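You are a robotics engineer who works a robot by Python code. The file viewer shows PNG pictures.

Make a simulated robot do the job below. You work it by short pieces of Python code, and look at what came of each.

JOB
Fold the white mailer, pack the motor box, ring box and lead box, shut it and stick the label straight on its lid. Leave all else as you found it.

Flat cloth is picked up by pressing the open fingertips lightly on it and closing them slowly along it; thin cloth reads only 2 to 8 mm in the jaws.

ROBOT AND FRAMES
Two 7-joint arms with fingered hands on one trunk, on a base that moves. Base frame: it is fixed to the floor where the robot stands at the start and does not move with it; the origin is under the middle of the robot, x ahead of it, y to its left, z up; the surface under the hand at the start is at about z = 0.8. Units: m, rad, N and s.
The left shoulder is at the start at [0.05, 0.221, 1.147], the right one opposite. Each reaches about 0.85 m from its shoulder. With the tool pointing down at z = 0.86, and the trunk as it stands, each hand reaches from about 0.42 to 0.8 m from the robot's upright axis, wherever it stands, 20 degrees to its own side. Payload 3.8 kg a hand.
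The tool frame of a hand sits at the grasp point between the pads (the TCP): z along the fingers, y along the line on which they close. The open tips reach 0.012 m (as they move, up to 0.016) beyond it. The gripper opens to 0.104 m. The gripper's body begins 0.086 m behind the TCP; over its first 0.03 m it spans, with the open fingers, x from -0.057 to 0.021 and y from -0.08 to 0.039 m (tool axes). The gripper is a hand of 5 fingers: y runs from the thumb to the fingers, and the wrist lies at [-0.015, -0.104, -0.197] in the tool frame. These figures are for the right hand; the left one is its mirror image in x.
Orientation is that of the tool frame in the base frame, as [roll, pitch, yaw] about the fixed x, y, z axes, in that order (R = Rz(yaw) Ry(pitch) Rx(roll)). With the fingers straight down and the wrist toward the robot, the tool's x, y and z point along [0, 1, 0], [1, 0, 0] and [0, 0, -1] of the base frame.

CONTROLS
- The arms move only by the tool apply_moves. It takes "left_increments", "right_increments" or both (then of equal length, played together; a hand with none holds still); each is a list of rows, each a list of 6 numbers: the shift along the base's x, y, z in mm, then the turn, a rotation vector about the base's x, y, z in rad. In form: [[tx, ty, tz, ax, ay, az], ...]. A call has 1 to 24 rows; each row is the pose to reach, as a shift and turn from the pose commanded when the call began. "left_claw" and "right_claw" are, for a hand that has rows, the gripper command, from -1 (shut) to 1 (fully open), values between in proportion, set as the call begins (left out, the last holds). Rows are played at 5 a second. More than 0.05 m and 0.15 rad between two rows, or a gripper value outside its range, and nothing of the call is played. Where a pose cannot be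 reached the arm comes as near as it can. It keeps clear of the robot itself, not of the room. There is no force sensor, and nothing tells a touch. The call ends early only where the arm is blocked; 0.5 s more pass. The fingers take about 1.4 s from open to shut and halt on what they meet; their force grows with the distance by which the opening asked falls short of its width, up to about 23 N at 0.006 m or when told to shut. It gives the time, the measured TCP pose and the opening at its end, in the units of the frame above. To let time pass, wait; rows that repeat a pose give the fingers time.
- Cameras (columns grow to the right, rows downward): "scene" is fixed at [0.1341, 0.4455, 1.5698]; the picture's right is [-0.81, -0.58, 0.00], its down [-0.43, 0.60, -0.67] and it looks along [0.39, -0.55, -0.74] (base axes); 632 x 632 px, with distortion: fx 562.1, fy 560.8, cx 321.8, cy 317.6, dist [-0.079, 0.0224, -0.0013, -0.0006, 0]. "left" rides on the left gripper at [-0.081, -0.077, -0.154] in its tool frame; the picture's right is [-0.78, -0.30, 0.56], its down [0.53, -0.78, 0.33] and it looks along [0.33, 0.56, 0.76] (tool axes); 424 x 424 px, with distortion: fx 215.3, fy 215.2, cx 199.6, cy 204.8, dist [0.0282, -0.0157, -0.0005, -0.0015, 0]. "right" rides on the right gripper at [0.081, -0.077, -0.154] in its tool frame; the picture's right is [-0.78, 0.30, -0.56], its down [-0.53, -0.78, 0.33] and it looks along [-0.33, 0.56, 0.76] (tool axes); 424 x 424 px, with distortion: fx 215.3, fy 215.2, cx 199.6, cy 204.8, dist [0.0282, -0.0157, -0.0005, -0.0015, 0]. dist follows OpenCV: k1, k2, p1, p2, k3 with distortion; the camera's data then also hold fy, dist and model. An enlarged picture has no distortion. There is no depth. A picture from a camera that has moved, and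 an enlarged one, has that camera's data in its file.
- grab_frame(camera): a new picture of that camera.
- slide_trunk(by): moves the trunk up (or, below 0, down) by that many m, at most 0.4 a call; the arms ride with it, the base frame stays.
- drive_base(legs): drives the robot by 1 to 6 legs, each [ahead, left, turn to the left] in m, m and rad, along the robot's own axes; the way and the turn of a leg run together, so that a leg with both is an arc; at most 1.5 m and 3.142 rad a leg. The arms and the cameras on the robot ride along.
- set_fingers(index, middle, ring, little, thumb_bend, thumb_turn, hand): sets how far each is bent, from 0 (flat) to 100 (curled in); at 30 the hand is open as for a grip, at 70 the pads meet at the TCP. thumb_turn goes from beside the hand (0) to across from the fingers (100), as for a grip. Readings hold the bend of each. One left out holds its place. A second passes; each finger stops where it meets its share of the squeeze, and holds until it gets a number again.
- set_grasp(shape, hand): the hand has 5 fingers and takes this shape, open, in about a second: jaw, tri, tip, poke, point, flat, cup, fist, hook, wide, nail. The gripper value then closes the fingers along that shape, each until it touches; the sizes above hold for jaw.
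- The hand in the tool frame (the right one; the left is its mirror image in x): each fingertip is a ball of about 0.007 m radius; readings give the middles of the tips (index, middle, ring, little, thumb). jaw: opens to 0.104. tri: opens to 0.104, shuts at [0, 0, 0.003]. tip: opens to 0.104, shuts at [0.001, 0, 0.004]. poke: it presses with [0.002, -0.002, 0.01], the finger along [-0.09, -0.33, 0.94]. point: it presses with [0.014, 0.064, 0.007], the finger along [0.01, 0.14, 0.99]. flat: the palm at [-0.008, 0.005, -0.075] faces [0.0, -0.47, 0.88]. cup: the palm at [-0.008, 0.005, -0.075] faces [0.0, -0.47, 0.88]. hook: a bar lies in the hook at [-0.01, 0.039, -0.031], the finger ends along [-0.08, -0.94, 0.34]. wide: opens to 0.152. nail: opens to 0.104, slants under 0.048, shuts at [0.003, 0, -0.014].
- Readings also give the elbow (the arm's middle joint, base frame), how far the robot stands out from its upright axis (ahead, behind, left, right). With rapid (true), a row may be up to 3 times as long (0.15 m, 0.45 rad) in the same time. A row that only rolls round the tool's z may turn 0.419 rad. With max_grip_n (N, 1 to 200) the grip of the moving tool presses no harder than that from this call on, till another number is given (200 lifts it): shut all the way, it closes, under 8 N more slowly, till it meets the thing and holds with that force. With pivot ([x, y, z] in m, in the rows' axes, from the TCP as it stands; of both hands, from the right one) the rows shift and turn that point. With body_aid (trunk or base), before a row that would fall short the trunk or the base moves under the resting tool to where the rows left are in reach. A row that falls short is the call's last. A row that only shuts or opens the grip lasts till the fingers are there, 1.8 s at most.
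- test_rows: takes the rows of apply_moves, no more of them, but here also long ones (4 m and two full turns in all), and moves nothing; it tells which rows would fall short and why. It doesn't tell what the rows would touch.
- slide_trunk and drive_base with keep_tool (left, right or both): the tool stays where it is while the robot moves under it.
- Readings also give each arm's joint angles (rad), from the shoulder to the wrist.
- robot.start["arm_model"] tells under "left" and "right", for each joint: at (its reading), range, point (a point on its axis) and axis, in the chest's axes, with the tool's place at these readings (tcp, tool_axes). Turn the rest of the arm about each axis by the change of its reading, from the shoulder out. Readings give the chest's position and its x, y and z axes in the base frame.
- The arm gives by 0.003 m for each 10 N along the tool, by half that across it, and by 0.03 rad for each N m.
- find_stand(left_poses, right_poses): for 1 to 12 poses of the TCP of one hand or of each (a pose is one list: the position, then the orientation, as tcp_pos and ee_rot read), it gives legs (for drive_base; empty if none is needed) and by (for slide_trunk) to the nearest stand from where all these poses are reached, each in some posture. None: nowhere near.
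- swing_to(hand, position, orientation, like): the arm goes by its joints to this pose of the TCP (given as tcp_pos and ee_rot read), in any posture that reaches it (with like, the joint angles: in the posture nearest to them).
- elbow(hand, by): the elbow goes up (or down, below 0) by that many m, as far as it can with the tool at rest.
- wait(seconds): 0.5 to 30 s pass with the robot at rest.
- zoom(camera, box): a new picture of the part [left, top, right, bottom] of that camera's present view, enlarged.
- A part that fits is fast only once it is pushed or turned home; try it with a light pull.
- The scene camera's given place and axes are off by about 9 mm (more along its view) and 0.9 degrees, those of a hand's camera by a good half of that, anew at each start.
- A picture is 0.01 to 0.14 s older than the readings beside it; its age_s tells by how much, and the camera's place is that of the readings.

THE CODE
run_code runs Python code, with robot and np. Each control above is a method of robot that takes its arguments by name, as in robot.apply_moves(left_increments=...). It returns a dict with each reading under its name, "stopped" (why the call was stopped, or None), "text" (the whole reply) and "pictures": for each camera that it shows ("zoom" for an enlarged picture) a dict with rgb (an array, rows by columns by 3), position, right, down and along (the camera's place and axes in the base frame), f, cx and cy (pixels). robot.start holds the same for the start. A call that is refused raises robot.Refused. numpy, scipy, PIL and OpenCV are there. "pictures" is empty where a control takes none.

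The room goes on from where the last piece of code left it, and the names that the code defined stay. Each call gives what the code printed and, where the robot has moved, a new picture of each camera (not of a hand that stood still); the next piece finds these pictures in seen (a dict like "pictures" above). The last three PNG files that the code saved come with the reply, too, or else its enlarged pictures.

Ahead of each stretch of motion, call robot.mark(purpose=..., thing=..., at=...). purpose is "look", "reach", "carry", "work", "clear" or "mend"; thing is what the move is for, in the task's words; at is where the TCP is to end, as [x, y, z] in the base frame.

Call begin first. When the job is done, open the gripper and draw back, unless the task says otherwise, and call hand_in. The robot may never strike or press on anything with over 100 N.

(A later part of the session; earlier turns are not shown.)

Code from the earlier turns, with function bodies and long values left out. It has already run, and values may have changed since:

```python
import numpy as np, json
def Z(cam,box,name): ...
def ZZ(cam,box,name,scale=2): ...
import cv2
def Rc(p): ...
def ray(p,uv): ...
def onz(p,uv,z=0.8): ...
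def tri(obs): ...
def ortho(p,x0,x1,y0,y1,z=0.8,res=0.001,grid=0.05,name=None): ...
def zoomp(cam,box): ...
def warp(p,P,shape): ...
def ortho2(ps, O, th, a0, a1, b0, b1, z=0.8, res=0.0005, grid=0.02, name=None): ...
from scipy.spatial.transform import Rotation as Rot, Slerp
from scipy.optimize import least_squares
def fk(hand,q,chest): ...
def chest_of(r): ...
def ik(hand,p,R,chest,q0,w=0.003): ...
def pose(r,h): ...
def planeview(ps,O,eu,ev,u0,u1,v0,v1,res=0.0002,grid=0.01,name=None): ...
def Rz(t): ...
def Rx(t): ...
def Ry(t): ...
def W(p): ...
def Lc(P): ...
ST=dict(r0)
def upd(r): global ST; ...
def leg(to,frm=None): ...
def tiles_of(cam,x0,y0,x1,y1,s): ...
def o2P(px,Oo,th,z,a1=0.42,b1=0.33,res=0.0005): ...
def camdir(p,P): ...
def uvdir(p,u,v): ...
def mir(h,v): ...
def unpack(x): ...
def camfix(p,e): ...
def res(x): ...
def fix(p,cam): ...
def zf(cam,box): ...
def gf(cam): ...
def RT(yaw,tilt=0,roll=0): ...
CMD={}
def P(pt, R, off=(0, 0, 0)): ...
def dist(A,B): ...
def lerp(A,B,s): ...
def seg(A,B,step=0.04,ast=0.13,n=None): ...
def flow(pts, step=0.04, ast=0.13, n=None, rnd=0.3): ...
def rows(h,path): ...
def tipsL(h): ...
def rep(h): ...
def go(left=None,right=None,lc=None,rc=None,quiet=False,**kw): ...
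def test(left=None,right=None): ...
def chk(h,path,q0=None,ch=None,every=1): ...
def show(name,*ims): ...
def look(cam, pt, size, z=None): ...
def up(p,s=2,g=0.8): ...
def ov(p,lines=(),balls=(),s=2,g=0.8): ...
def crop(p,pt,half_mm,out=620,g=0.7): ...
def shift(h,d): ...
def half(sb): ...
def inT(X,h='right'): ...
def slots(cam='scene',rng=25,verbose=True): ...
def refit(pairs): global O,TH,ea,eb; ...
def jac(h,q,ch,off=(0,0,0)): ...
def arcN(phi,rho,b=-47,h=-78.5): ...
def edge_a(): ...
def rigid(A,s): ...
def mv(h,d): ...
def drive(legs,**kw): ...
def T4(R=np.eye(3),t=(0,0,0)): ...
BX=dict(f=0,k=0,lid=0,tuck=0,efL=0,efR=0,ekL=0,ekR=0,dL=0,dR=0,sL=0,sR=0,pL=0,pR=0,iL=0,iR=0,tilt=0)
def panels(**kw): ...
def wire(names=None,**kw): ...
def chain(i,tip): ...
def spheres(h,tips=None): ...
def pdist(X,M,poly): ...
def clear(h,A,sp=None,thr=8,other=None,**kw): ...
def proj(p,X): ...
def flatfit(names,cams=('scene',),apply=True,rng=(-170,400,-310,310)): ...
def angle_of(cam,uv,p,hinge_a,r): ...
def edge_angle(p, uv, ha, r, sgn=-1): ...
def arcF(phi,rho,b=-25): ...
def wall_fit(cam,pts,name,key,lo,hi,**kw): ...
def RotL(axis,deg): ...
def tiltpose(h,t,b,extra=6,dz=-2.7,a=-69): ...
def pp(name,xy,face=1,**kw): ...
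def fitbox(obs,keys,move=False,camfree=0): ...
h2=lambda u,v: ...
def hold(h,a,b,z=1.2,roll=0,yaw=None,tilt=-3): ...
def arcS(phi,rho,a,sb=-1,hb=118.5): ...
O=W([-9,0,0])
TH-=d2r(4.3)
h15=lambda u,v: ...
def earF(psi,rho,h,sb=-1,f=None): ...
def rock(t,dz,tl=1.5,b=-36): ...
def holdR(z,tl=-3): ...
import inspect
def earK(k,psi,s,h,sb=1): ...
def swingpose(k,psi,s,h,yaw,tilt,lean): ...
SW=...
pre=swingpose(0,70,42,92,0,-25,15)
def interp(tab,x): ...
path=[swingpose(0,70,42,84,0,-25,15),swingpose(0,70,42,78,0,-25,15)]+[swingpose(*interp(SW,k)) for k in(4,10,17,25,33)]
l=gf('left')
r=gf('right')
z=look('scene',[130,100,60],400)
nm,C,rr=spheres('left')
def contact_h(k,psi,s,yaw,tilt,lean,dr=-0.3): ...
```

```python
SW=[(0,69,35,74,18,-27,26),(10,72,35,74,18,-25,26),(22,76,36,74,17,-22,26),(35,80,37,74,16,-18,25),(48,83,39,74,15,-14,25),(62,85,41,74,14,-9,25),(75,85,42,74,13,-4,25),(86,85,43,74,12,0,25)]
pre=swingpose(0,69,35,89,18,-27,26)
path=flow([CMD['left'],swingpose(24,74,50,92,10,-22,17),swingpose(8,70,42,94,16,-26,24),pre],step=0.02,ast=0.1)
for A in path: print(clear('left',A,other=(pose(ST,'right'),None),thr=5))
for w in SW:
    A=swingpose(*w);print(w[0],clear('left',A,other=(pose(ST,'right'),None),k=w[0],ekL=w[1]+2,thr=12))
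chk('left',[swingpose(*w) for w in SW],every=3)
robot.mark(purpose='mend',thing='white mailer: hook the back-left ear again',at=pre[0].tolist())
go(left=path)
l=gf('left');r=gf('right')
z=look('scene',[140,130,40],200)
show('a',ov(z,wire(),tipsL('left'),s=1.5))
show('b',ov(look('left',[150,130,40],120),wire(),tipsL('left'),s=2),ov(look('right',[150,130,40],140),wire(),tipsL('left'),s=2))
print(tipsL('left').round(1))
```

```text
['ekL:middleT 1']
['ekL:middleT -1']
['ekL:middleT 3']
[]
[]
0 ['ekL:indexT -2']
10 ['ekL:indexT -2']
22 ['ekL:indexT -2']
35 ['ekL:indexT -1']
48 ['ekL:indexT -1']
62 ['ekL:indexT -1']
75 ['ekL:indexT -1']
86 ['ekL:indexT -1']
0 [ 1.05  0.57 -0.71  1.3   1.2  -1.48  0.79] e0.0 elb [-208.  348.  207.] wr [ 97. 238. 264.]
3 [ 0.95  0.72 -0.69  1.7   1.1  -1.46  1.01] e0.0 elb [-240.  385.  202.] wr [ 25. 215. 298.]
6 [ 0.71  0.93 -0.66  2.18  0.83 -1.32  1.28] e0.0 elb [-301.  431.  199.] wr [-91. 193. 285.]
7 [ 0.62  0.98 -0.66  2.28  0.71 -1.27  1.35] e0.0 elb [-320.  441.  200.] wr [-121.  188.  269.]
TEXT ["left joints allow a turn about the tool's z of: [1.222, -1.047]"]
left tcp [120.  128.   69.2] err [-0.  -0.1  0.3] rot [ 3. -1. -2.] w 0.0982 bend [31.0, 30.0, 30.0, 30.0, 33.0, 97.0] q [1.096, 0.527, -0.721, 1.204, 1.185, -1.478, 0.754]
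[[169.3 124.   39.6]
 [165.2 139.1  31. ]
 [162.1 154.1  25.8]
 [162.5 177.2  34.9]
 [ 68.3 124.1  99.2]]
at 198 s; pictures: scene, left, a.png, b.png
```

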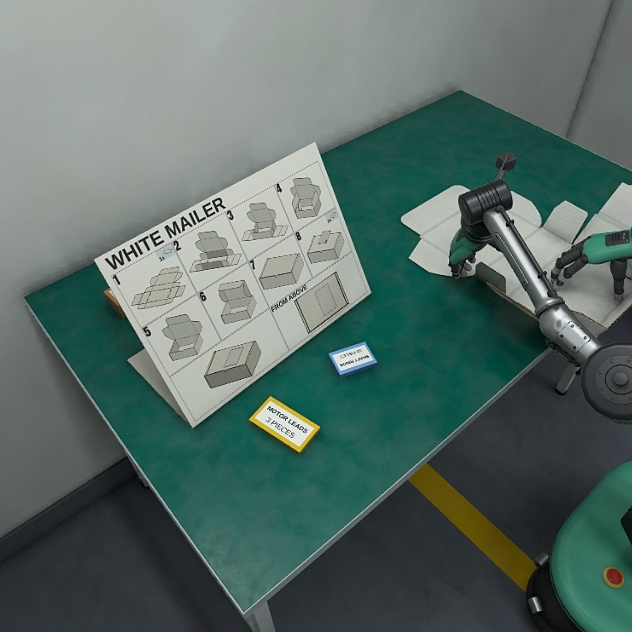

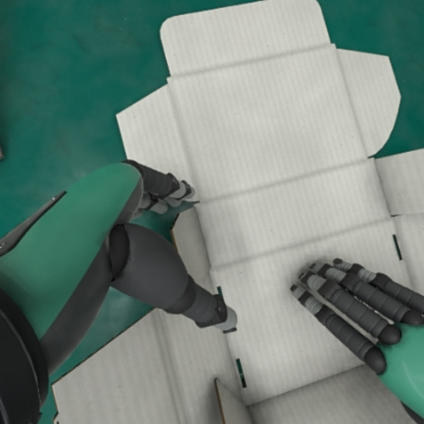

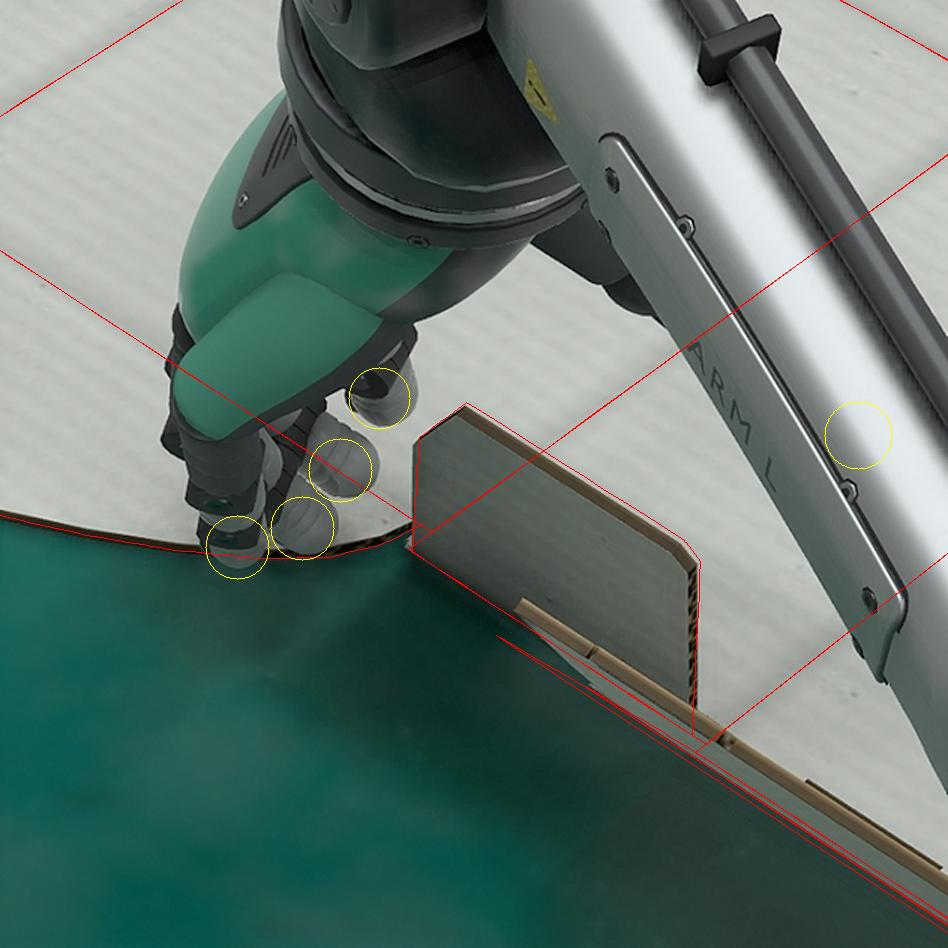

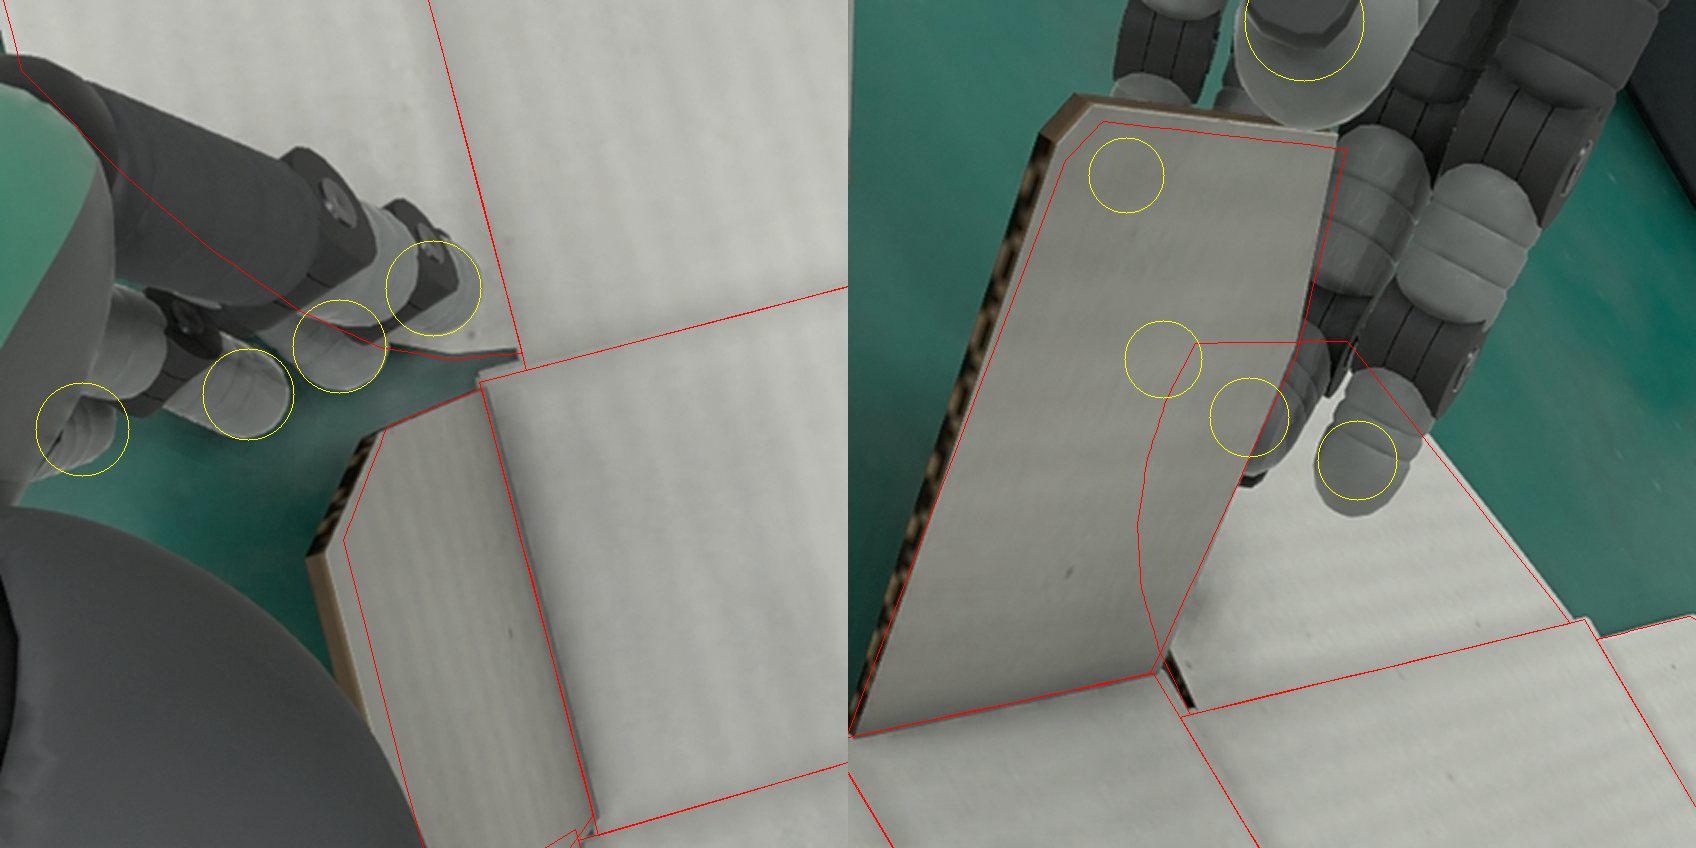

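```python
SW=[(0,68,35,73,18,-27,26),(10,71,35,73,18,-25,26),(22,75,35.5,73.3,17,-22,26),(35,80,37,73.5,16,-18,25),(48,83,39,74,15,-14,25),(62,85,41,74,14,-9,25),(75,85,42,74,13,-4,25),(86,85,43,74,12,0,25)]
path=[swingpose(0,68,35,80,18,-27,26),swingpose(0,68,35,74.5,18,-27,26)]+[swingpose(*interp(SW,k)) for k in(3,8,14,21,28)]
robot.mark(purpose='work',thing='white mailer: raise back wall',at=swingpose(*SW[-1])[0].tolist())
go(left=path)
l=gf('left');r=gf('right')
z=look('scene',[130,100,60],400)
show('a',ov(z,wire(k=26,ekL=79),tipsL('left'),s=1.5))
show('b',ov(l,wire(k=26,ekL=79),tipsL('left')),ov(r,wire(k=26,ekL=79),tipsL('left')))
print(tipsL('left').round(1));rep('right')
```

```text
TEXT ["left joints allow a turn about the tool's z of: [1.92, -1.745]"]
left tcp [ 76.4 122.   96.3] err [0.6 1.1 0.3] rot [ 9. -7.  3.] w 0.0982 bend [31.0, 30.0, 30.0, 30.0, 33.0, 97.0] q [0.981, 0.695, -0.707, 1.623, 1.129, -1.452, 0.972]
[[126.9 120.4  72.2]
 [126.3 135.7  63.6]
 [122.4 151.4  59.6]
 [120.9 174.   69.7]
 [ 21.6 115.1 119.6]]
right tcp [-16.1  -5.1  14.7] err [3.3 2.4 7.3] rot [ 19. -37.   2.] w 0.1013 bend [32.0, 30.0, 30.0, 31.0, 30.0, 97.0] q [0.667, 0.4, -0.873, 1.96, 0.414, -1.375, 0.456]
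at 200 s; pictures: scene, left, a.png, b.png
```

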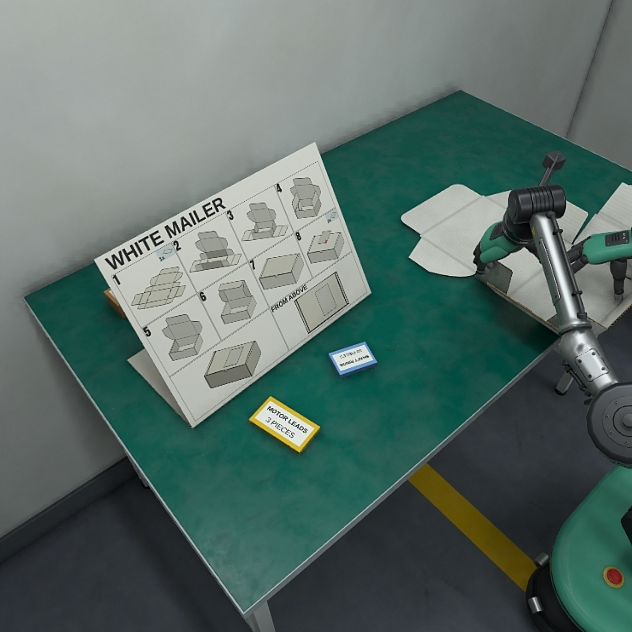

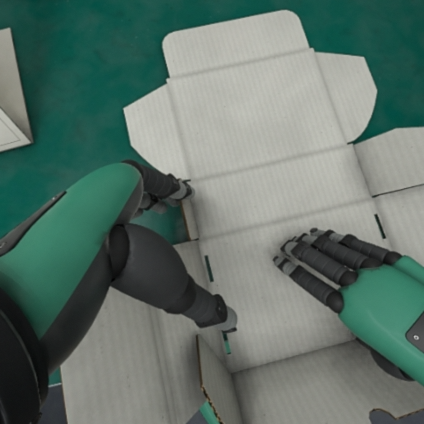

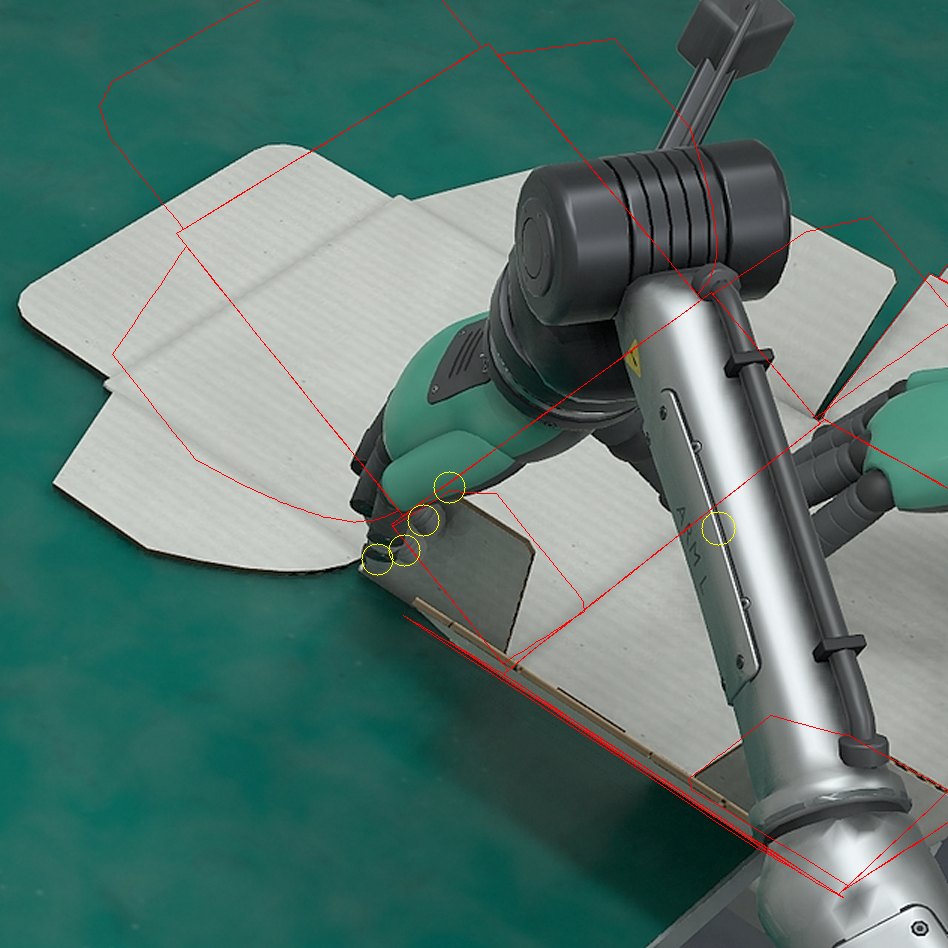

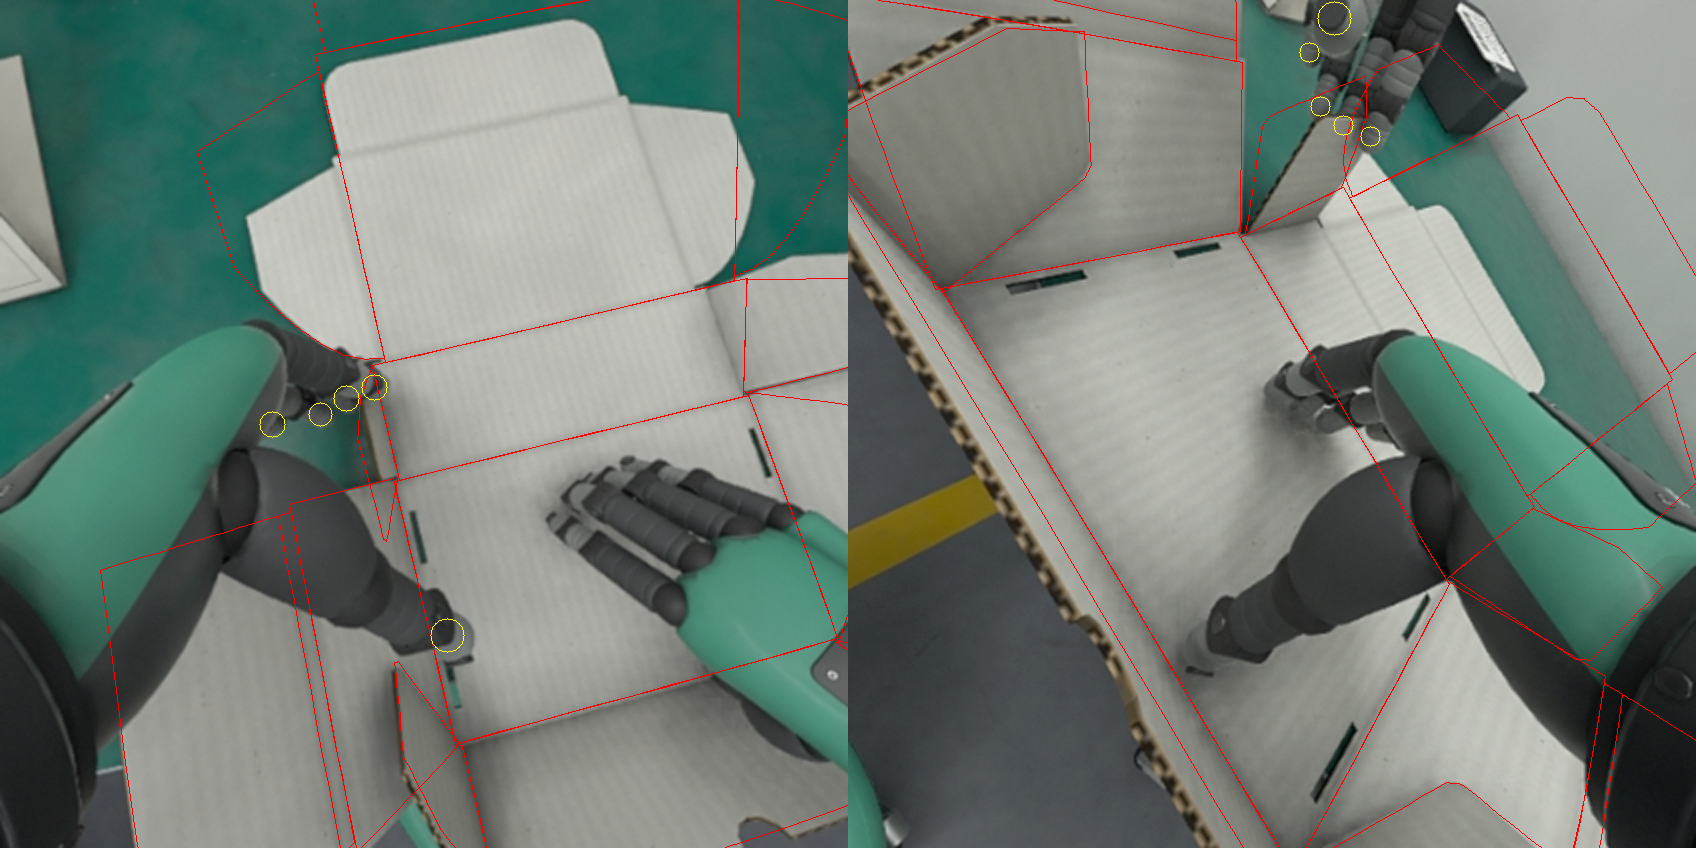

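```python
def jawtips(h,w):
    # approximate tip centres (right-hand convention, mm) for an opening w in mm
    s=np.clip(w/104,0,1);op=np.array([[6,59,3],[-11,59,4],[-28,60,0],[-43,57,-19],[0,-60,2.]]);sh=np.array([[6,7,4],[-11,7,4],[-27,8,0],[-42,10,-12],[0,-8,3.]])
    T=sh+(op-sh)*s;T[:,2]+=4*s*(1-s)*np.array([4,4,4,3,3.3]);return mir(h,T)
def sph(h,w): return spheres(h,jawtips(h,w))
def pinchpose(k,psi,roll,s=56,h=50,tilt=0,yaw=-90): return P(earK(k,psi,s,h),RotL([0,1,0],-roll)@RT(yaw,tilt),[0,0,3.5])
PK=[(0,86,0),(20,87,3),(45,87,10),(70,87,19),(88,87,26)]
for w in PK:
    A=pinchpose(*w);print(w[0],Lc(A[0]).round(0),clear('left',A,sp=sph('left',3),other=(pose(ST,'right'),None),k=w[0],ekL=w[1],sL=47,thr=14))
A0=pinchpose(0,80,0)
wp=[CMD['left'],mv('left',[4,3,26]),P([112,134,128],RotL([1,0,0],-10)@RT(-40,-8)),P([128,130,110],RT(-86,0)),A0]
path=flow(wp,step=0.03,ast=0.14)
for i,A in enumerate(path): print(i,Lc(A[0]).round(0),clear('left',A,sp=sph('left',max(44,104-15*i)),other=(pose(ST,'right'),None),sL=47,ekL=75,thr=10))
chk('left',path+[pinchpose(*w) for w in PK],every=3);test(left=path+[pinchpose(*w) for w in PK])
```

```text
0 [128. 122.  61.] ['ekL:middleT -1']
20 [106. 121.  75.] ['ekL:middleT -1']
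45 [ 74. 121.  80.] ['ekL:middleT -1']
70 [ 42. 121.  71.] ['ekL:middleT -1']
88 [ 23. 121.  57.] ['ekL:middleT -1']
0 [ 82. 125. 121.] ['ekL:middleT 7']
1 [ 85. 125. 122.] []
2 [ 89. 127. 124.] []
3 [ 93. 128. 124.] []
4 [ 97. 129. 125.] []
5 [102. 131. 126.] []
6 [106. 132. 127.] []
7 [109. 133. 126.] []
8 [113. 133. 125.] []
9 [116. 133. 123.] []
10 [119. 132. 120.] []
11 [122. 132. 117.] []
12 [124. 131. 114.] []
13 [126. 130. 110.] []
14 [128. 129.  89.] []
15 [128. 128.  60.] []
0 [ 1.03  0.69 -0.69  1.6   1.16 -1.5   0.95] e0.0 elb [-224.  378.  215.] wr [ 49. 225. 318.]
3 [ 1.06  0.69 -0.72  1.57  1.18 -1.42  0.54] e0.0 elb [-220.  377.  221.] wr [ 54. 225. 322.]
6 [ 1.09  0.68 -0.73  1.54  1.22 -1.34  0.12] e0.0 elb [-217.  376.  225.] wr [ 60. 228. 324.]
9 [ 1.12  0.64 -0.73  1.42  1.34 -1.34 -0.36] e0.0 elb [-207.  365.  228.] wr [ 81. 236. 319.]
12 [ 1.19  0.54 -0.75  1.19  1.47 -1.46 -0.87] e0.0 elb [-186.  338.  237.] wr [119. 238. 310.]
15 [ 1.2   0.44 -0.79  0.96  1.49 -1.5  -1.24] e0.0 elb [-175.  310.  232.] wr [144. 233. 257.]
18 [ 0.98  0.68 -0.72  1.55  1.46 -1.36 -1.05] e0.0 elb [-230.  375.  204.] wr [ 54. 226. 277.]
20 [ 0.67  0.92 -0.67  1.98  1.29 -1.02 -1.02] e0.0 elb [-305.  429.  193.] wr [-50. 226. 240.]
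every row is in reach
left fingertips at the last pose, as now bent (base frame): [[0.223, -0.401, 0.851], [0.237, -0.408, 0.859], [0.25, -0.411, 0.87], [0.256, -0.409, 0.893], [0.251, -0.289, 0.855]]
at 200 s; pictures: scene
```

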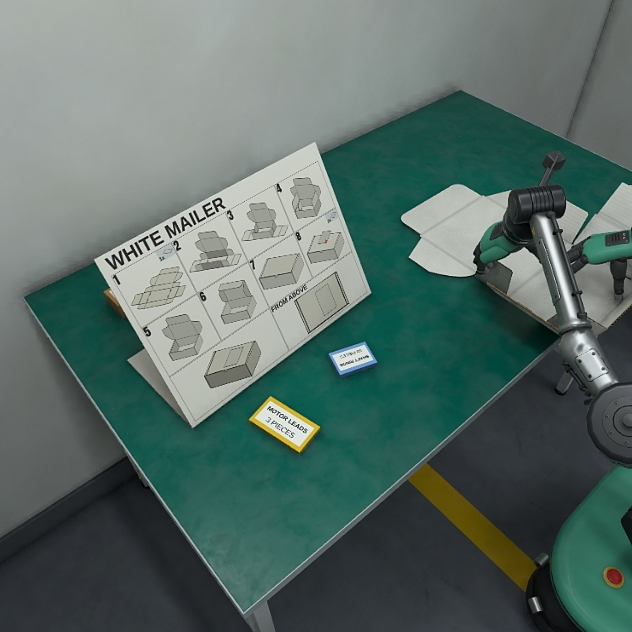

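```python
robot.mark(purpose='mend',thing='white mailer: pinch the back-left ear instead',at=A0[0].tolist())
go(left=path,lc=-0.15)
z=look('scene',[130,120,50],260)
show('a',ov(z,wire(ekL=68),tipsL('left'),s=1.5))
show('b',ov(gf('left'),wire(ekL=68),tipsL('left')),ov(gf('right'),wire(ekL=68),tipsL('left')))
print(tipsL('left').round(1))
```

```text
TEXT ["left joints allow a turn about the tool's z of: [0.349, -2.793]"]
left tcp [127.4 128.7  61. ] err [-1.1  0.5  0.9] rot [-9. -2.  1.] w 0.0437 bend [53.0, 53.0, 53.0, 53.0, 54.0, 100.0] q [1.199, 0.438, -0.782, 0.965, 1.496, -1.496, -1.244]
[[121.1  99.5  57.5]
 [139.   99.7  57.2]
 [154.7  99.2  60.8]
 [169.6  96.5  73.2]
 [127.1 158.1  57.9]]
at 204 s; pictures: scene, left, a.png, b.png
```

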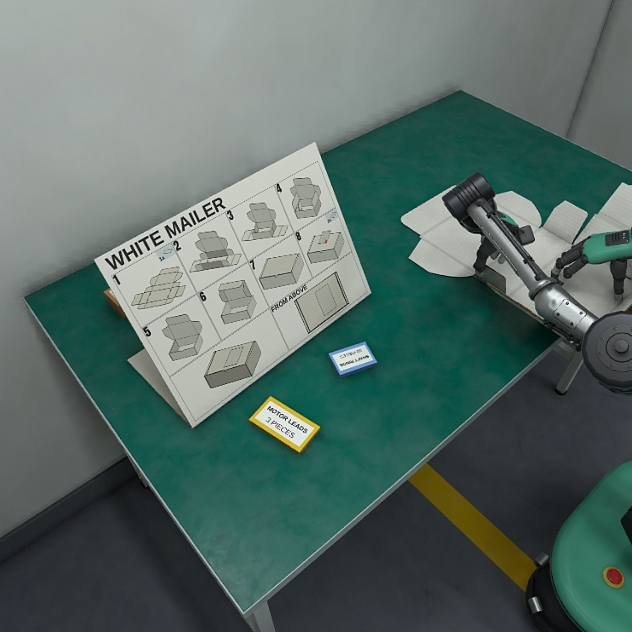

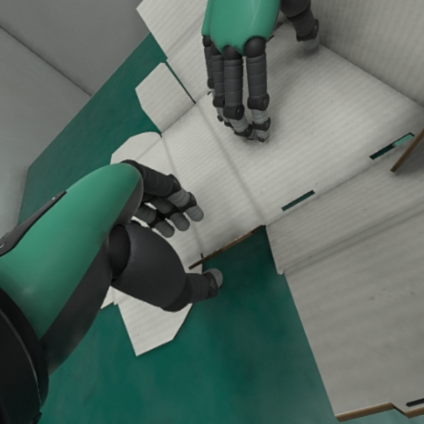

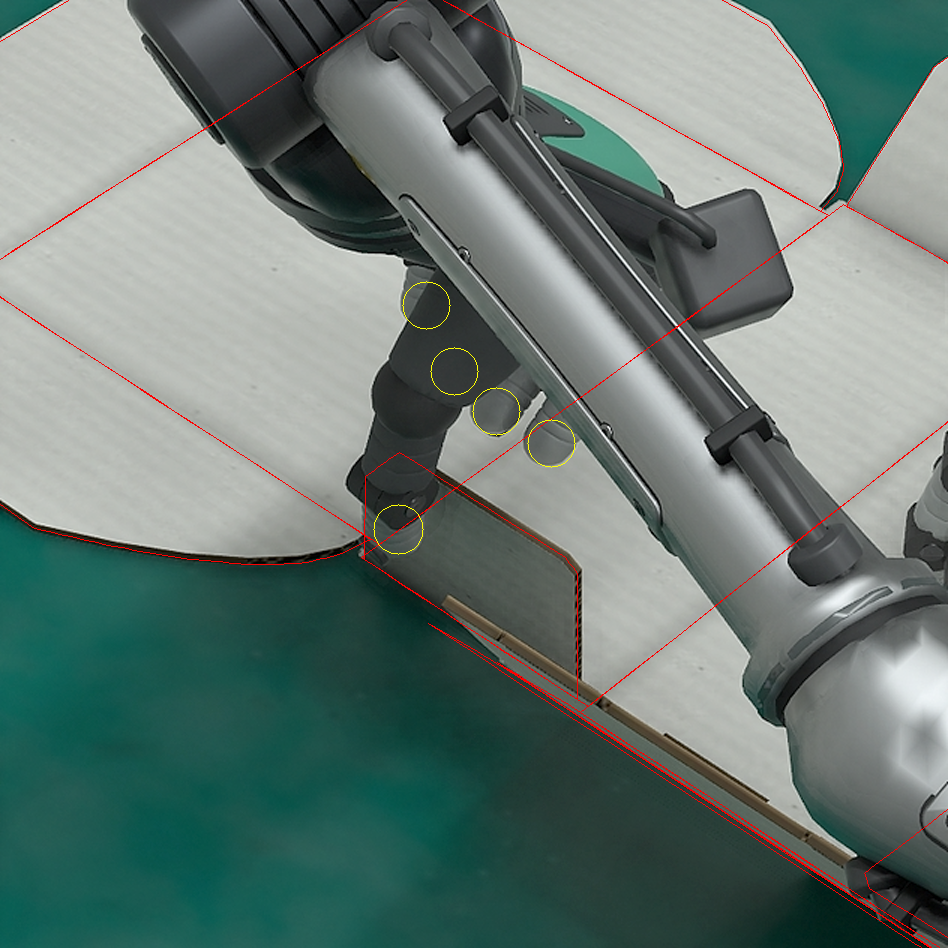

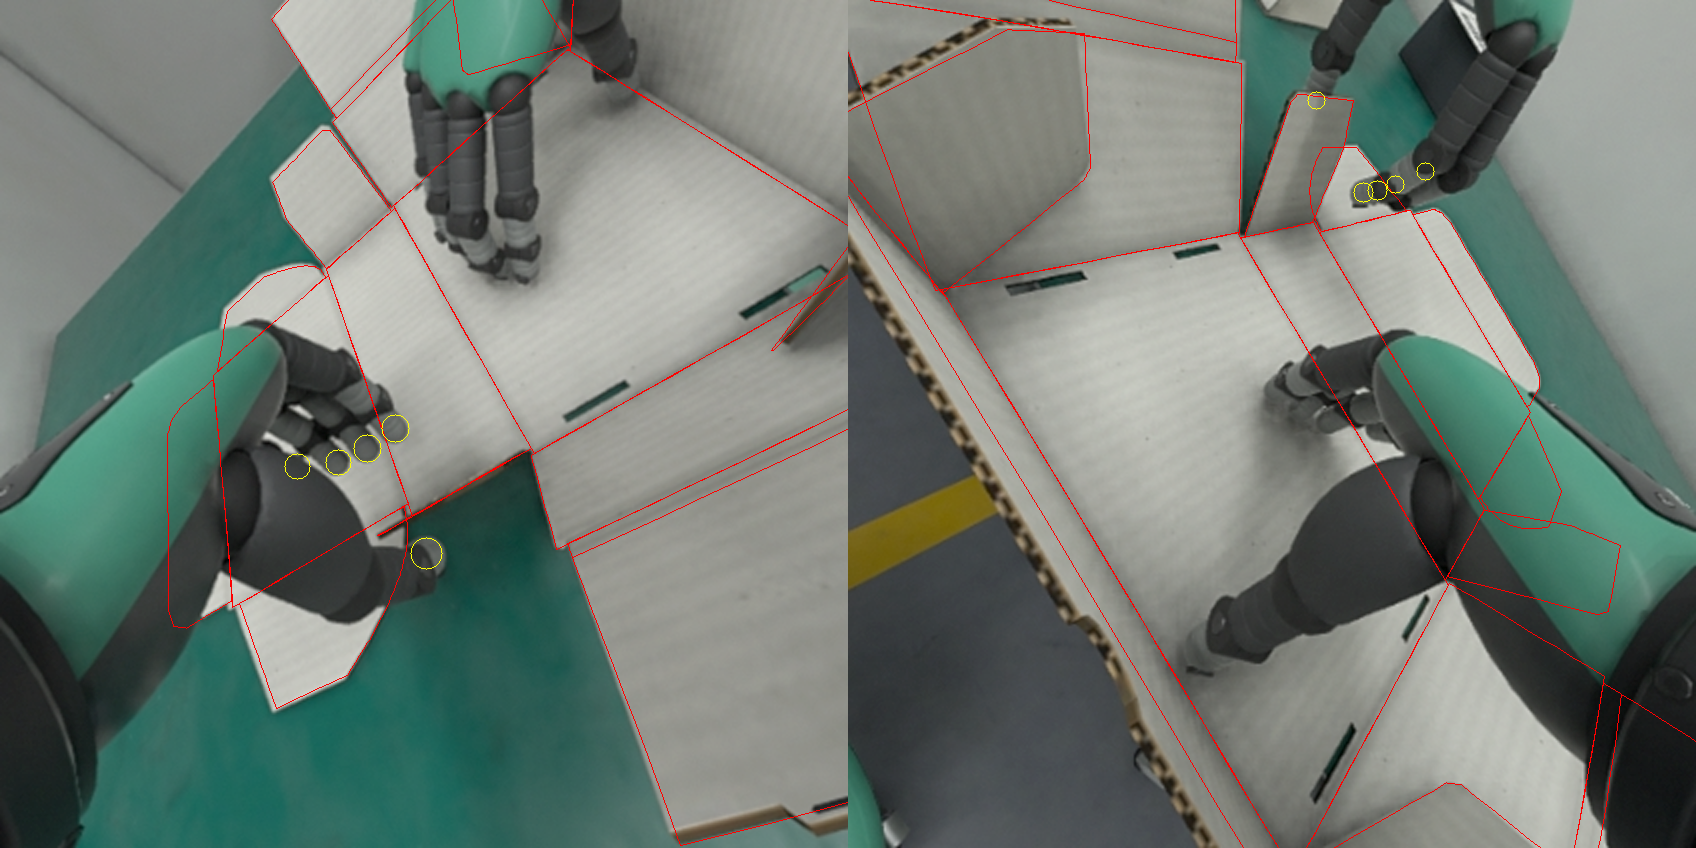

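```python
robot.mark(purpose='work',thing='white mailer: raise back wall',at=pinchpose(*PK[-1])[0].tolist())
A1=pinchpose(0,86,0)
go(left=seg(CMD['left'],A1,n=3)+[A1]*2,lc=-1,max_grip_n=18)
print(tipsL('left').round(1))
w=ST['left_gripper_width']
if w<0.008:
    go(left=[pinchpose(*interp(PK,k)) for k in(3,8,14,21,29)])
l=gf('left');r=gf('right')
z=look('scene',[130,100,60],400)
show('a',ov(z,wire(k=27,ekL=87),tipsL('left'),s=1.5))
show('b',ov(l,wire(k=27,ekL=87),tipsL('left')),ov(r,wire(k=27,ekL=87),tipsL('left')))
print(tipsL('left').round(1));rep('right')
```

```text
TEXT ["left joints allow a turn about the tool's z of: [0.349, -2.793]"]
left tcp [126.9 121.8  63.2] err [-1.6 -0.6  2.4] rot [-9. -2.  3.] w 0.0055 bend [68.0, 69.0, 68.0, 67.0, 67.0, 100.0] q [1.197, 0.429, -0.784, 0.977, 1.491, -1.491, -1.227]
[[121.7 111.5  59.2]
 [137.7 112.   59.2]
 [154.1 113.4  63.2]
 [170.  109.7  75.2]
 [126.5 133.7  60.9]]
TEXT ["left joints allow a turn about the tool's z of: [1.92, -3.84]"]
left tcp [ 94.7 122.8  78.7] err [-0.1  1.4  0.6] rot [-7. -5.  4.] w 0.0 bend [70.0, 70.0, 72.0, 72.0, 70.0, 100.0] q [1.08, 0.599, -0.768, 1.351, 1.496, -1.412, -1.1]
[[ 87.2 117.1  73.3]
 [106.9 117.5  75.6]
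 [121.8 124.1  81.6]
 [135.6 119.5  95.1]
 [ 93.8 130.3  75.8]]
right tcp [-18.1  -4.   16.5] err [1.3 3.5 9.1] rot [ 20. -40.  11.] w 0.0999 bend [32.0, 33.0, 30.0, 31.0, 30.0, 97.0] q [0.665, 0.4, -0.873, 1.963, 0.417, -1.372, 0.45]
at 207 s; pictures: scene, left, a.png, b.png
```

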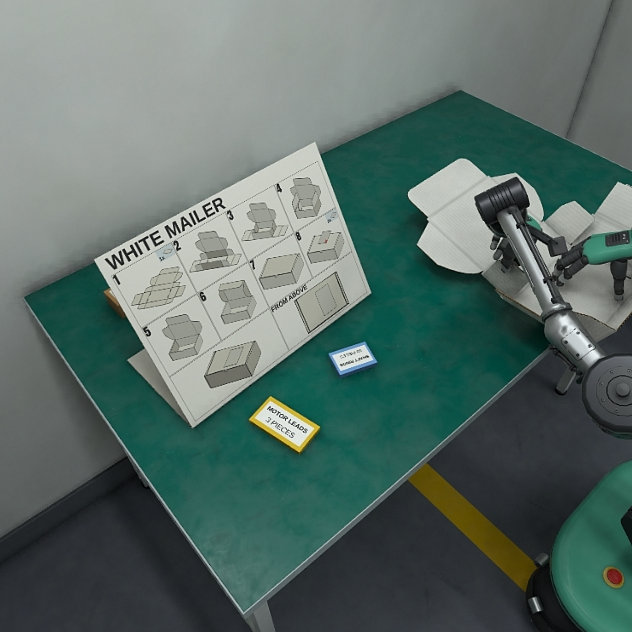

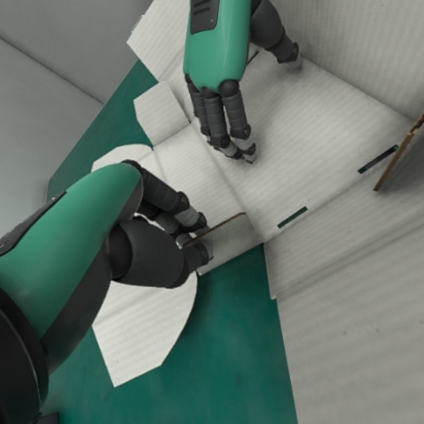

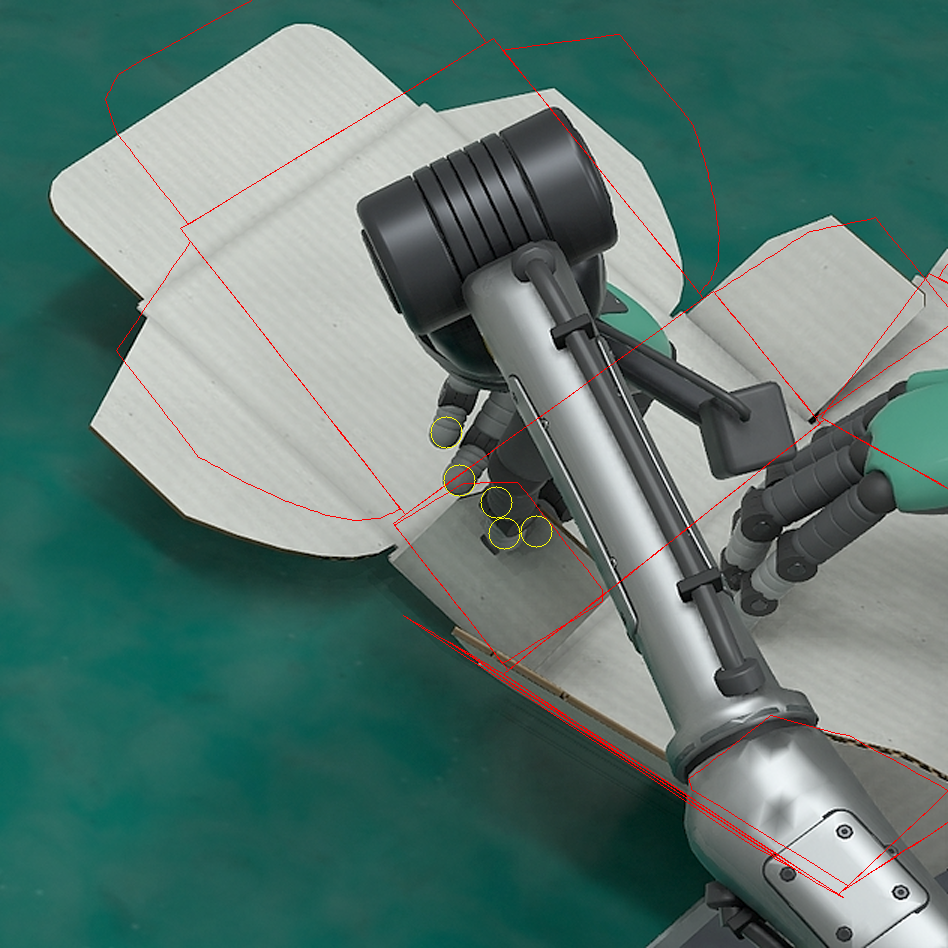

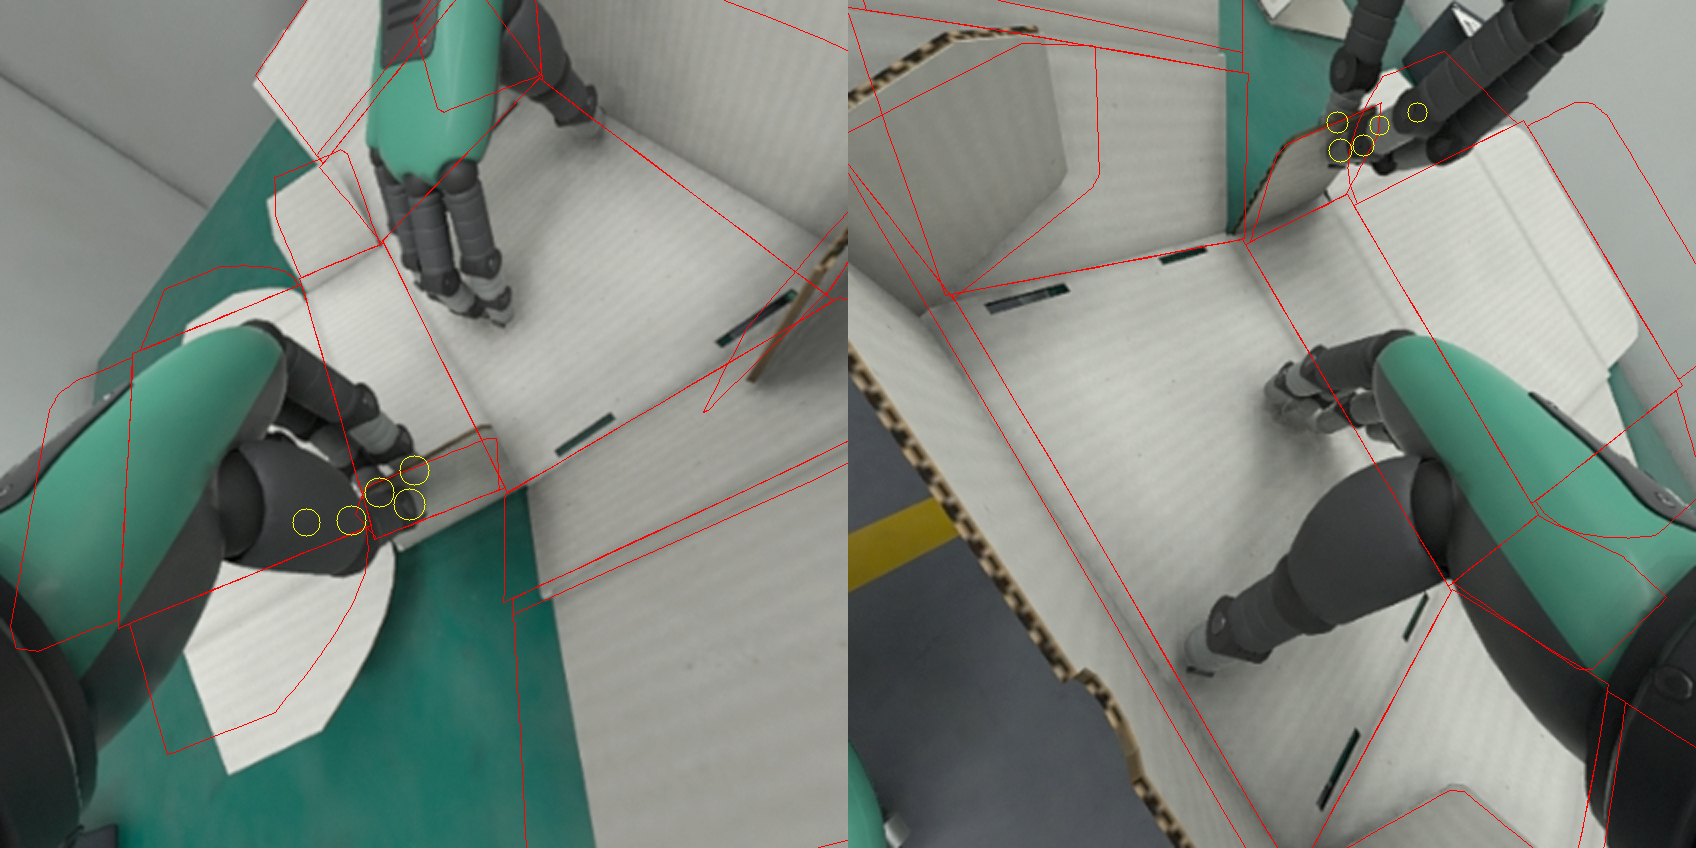

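```python
_panels0=panels
for k_ in('da','db','dz','rx','ry','rz'): BX[k_]=0.
def panels(**kw):
    g=dict(BX);g.update(kw);T=T4(Rot.from_rotvec(np.radians([g['rx'],g['ry'],g['rz']])).as_matrix(),(g['da'],g['db'],g['dz']))
    return {n:(T@M,p) for n,(M,p) in _panels0(**kw).items()}
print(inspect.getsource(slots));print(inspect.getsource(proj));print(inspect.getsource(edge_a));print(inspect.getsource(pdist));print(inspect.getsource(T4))
from matplotlib.path import Path as MPath
```

```text
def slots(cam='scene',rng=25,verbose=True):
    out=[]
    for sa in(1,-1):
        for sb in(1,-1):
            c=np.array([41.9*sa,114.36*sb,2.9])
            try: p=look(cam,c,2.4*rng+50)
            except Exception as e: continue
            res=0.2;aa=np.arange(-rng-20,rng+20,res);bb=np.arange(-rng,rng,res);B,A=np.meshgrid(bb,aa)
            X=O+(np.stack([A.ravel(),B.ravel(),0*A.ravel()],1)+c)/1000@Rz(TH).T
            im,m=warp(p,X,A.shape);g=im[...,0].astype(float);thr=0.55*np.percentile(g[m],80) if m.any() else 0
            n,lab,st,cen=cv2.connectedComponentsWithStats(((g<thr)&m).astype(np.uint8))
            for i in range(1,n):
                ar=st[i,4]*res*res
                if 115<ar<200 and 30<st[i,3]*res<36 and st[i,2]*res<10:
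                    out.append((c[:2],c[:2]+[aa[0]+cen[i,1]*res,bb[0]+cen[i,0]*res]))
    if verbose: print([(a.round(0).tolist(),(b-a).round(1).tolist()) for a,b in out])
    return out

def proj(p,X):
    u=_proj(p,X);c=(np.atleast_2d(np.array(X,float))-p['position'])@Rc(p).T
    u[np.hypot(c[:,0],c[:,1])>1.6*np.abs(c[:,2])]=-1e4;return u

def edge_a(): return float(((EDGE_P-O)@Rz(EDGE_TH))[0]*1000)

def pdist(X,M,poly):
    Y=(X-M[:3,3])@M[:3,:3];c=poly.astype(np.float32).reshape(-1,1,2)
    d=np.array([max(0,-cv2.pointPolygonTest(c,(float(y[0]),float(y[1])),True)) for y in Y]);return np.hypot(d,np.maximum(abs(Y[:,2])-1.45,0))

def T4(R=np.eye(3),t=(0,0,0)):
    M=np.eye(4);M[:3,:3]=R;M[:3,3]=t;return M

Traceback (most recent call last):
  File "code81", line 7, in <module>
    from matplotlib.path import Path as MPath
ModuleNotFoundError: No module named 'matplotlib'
at 207 s; pictures: none, as the robot has not moved
```

```python
from scipy.ndimage import map_coordinates,gaussian_filter
ANG=['f','k','lid','tuck','efL','efR','ekL','ekR','dL','dR','sL','sR','pL','pR','iL','iR','tilt','da','db','dz','rx','ry','rz']
def _mk():
    Pn=panels(**{k:0 for k in ANG});S={}
    for n,(M,poly) in Pn.items():
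        c=poly.mean(0);L=[]
        for i in range(len(poly)):
            p,q=poly[i],poly[(i+1)%len(poly)];l=np.linalg.norm(q-p);t=(q-p)/l;nn=np.array([t[1],-t[0]]);nn*=np.sign(nn@((p+q)/2-c))
            m=int(l/7)
            for s in (np.arange(m)+.5)/max(m,1):
                x=p+(q-p)*s;X=M[:3,:3]@np.r_[x+0.2*nn,0]+M[:3,3]
                if any(pdist(X[None],M2,p2)[0]<0.05 for n2,(M2,p2) in Pn.items() if n2!=n): continue
                if n[0]=='i' and x[0]>74 and abs(abs(x[1])-41.9)<20: continue
                if n=='f' and x[0]>78 and abs(x[1])<18: continue
                if n=='tuck' and x[0]>51 and abs(x[1])>84: continue
                L.append(np.r_[x,nn])
        if n=='base':
            for sa in(1,-1):
                for sb in(1,-1):
                    c=np.array([41.9*sa,114.36*sb])
                    for d in(-10,0,10):
                        for e in(1,-1): L.append(np.r_[c+[d,2.35*e],0,-e])
                    for e in(1,-1): L+=[np.r_[c+[16.3*e,0],-e,0]]*2
        S[n]=np.array(L).reshape(-1,4)
    return S
ES=_mk()
def handsph():
    C=[];R=[]
    for h in('left','right'):
        nm,c,r=spheres(h);t,Rr=pose(ST,h);X=Lc(c/1000@Rr.T+t);C.append(X);R.append(r+3)
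        w=Lc(t+Rr@mir(h,np.array([[-15,-104,-197.]]))[0]/1000);e=Lc(np.array(ST[h+'_elbow']));C.append(np.linspace(w,e,12));R.append(np.full(12,48))
    return np.vstack(C),np.concatenate(R)
def track(pics,keys,Ws=(16,10,6,4,3),init={},names=None,prior={},verbose=True,store=False):
    g=dict(BX);g.update(init);x=np.array([g[k] for k in keys],float);x0=x.copy();HC,HR=handsph()
    ims=[gaussian_filter(p['rgb'].min(2).astype(float),0.8) for p in pics]
    for Wd in Ws:
        g.update(zip(keys,x));Pn=panels(**g);obs=[]
        for p,im in zip(pics,ims):
            cam=Lc(p['position'])
            for n,(M,poly) in Pn.items():
                E=ES[n]
                if not len(E) or(names and n not in names): continue
                cz=(cam-M[:3,3])@M[:3,2];face=np.sign(cz)*1.45;loc=np.c_[E[:,:2],np.full(len(E),face)];X=loc@M[:3,:3].T+M[:3,3]
                V=cam-X;D=np.linalg.norm(V,axis=1);V/=D[:,None];ok=abs(cz)/D>0.2
                for n2,(M2,p2) in Pn.items():
                    if n2==n: continue
                    Y=(X-M2[:3,3])@M2[:3,:3];U=V@M2[:3,:3];t=-Y[:,2]/(U[:,2]+1e-9);c=p2.astype(np.float32).reshape(-1,1,2)
                    for i in np.where(ok&(t>0.5)&(t<D))[0]:
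                        y=Y[i]+t[i]*U[i]
                        if cv2.pointPolygonTest(c,(float(y[0]),float(y[1])),True)>-3: ok[i]=False
                far=np.linalg.norm(HC-cam,axis=1)>HR+15;d=HC[far][None]-X[:,None];t=(d*V[:,None]).sum(2);ok&=~((t>0)&(t<D[:,None])&((d**2).sum(2)-t**2<HR[far]**2)).any(1)
                N3=np.c_[E[:,2:],0*E[:,0]]@M[:3,:3].T;T3=np.cross(N3,M[:3,2]);toW=lambda Z:O+Z/1000@Rz(TH).T
                u=proj(p,toW(X));tt=proj(p,toW(X+T3))-u;un=proj(p,toW(X+N3))-u
                for i in np.where(ok)[0]:
                    if not(3<u[i,0]<im.shape[1]-4 and 3<u[i,1]<im.shape[0]-4): continue
                    t2=tt[i]/(np.linalg.norm(tt[i])+1e-9);n2=np.array([t2[1],-t2[0]]);n2*=np.sign(n2@un[i]);sc=D[i]/p['f'];w=max(Wd/sc,2.5)
                    s=np.arange(-w,w,0.25);q=u[i]+s[:,None]*n2;pr=sum(map_coordinates(im,[(q+j*t2)[:,1],(q+j*t2)[:,0]],order=1,mode='nearest') for j in(-1.5,0,1.5))/3
                    gr=-np.gradient(pr)*4/(pr+40);j=np.argmax(gr*np.exp(-0.7*(s/w)**2))
                    if gr[j]>0.045 and 0<j<len(s)-1: obs.append((p,n,loc[i],q[j],n2,sc))
        grp={}
        for o in obs: grp.setdefault((id(o[0]),o[1]),[]).append(o)
        G=[(v[0][0],v[0][1],*[np.array([o[j] for o in v]) for j in(2,3,4,5)]) for v in grp.values()]
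        def f(x):
            g.update(zip(keys,x));Pn=panels(**g);out=[]
            for p,n,loc,q,n2,sc in G:
                M=Pn[n][0];out.append(((proj(p,O+(loc@M[:3,:3].T+M[:3,3])/1000@Rz(TH).T)-q)*n2).sum(1)*sc)
            return np.concatenate(out+[(x-x0)*np.array([prior.get(k,0.02) for k in keys])])
        s=least_squares(f,x,loss='cauchy',f_scale=max(Wd/4,0.7),max_nfev=15);x=s.x
    res=dict(zip(keys,x.round(1).tolist()))
    if verbose: print(res,'n',len(obs),'med %.2f'%np.median(abs(s.fun)),'inl %.2f'%(abs(s.fun)<1.5).mean())
    if store: BX.update(res)
    return res
l=gf('left');r=gf('right');z=look('scene',[130,60,60],520)
K6=['da','db','dz','rx','ry','rz']
res=track([l,r,z],K6+['k','ekL','sL','sR'],init=dict(k=16,ekL=88,rz=3,da=-5,sL=47),Ws=(20,14,10,6,4,3))
show('a',ov(z,wire(**res),tipsL('left'),s=1.5))
show('b',ov(l,wire(**res),tipsL('left')),ov(r,wire(**res),tipsL('left')))
```

```text
{'da': -6.6, 'db': 1.6, 'dz': 2.5, 'rx': 0.4, 'ry': -0.3, 'rz': 3.4, 'k': 16.4, 'ekL': 92.1, 'sL': 46.9, 'sR': 42.8} n 362 med 0.48 inl 0.86
at 207 s; pictures: a.png, b.png
```

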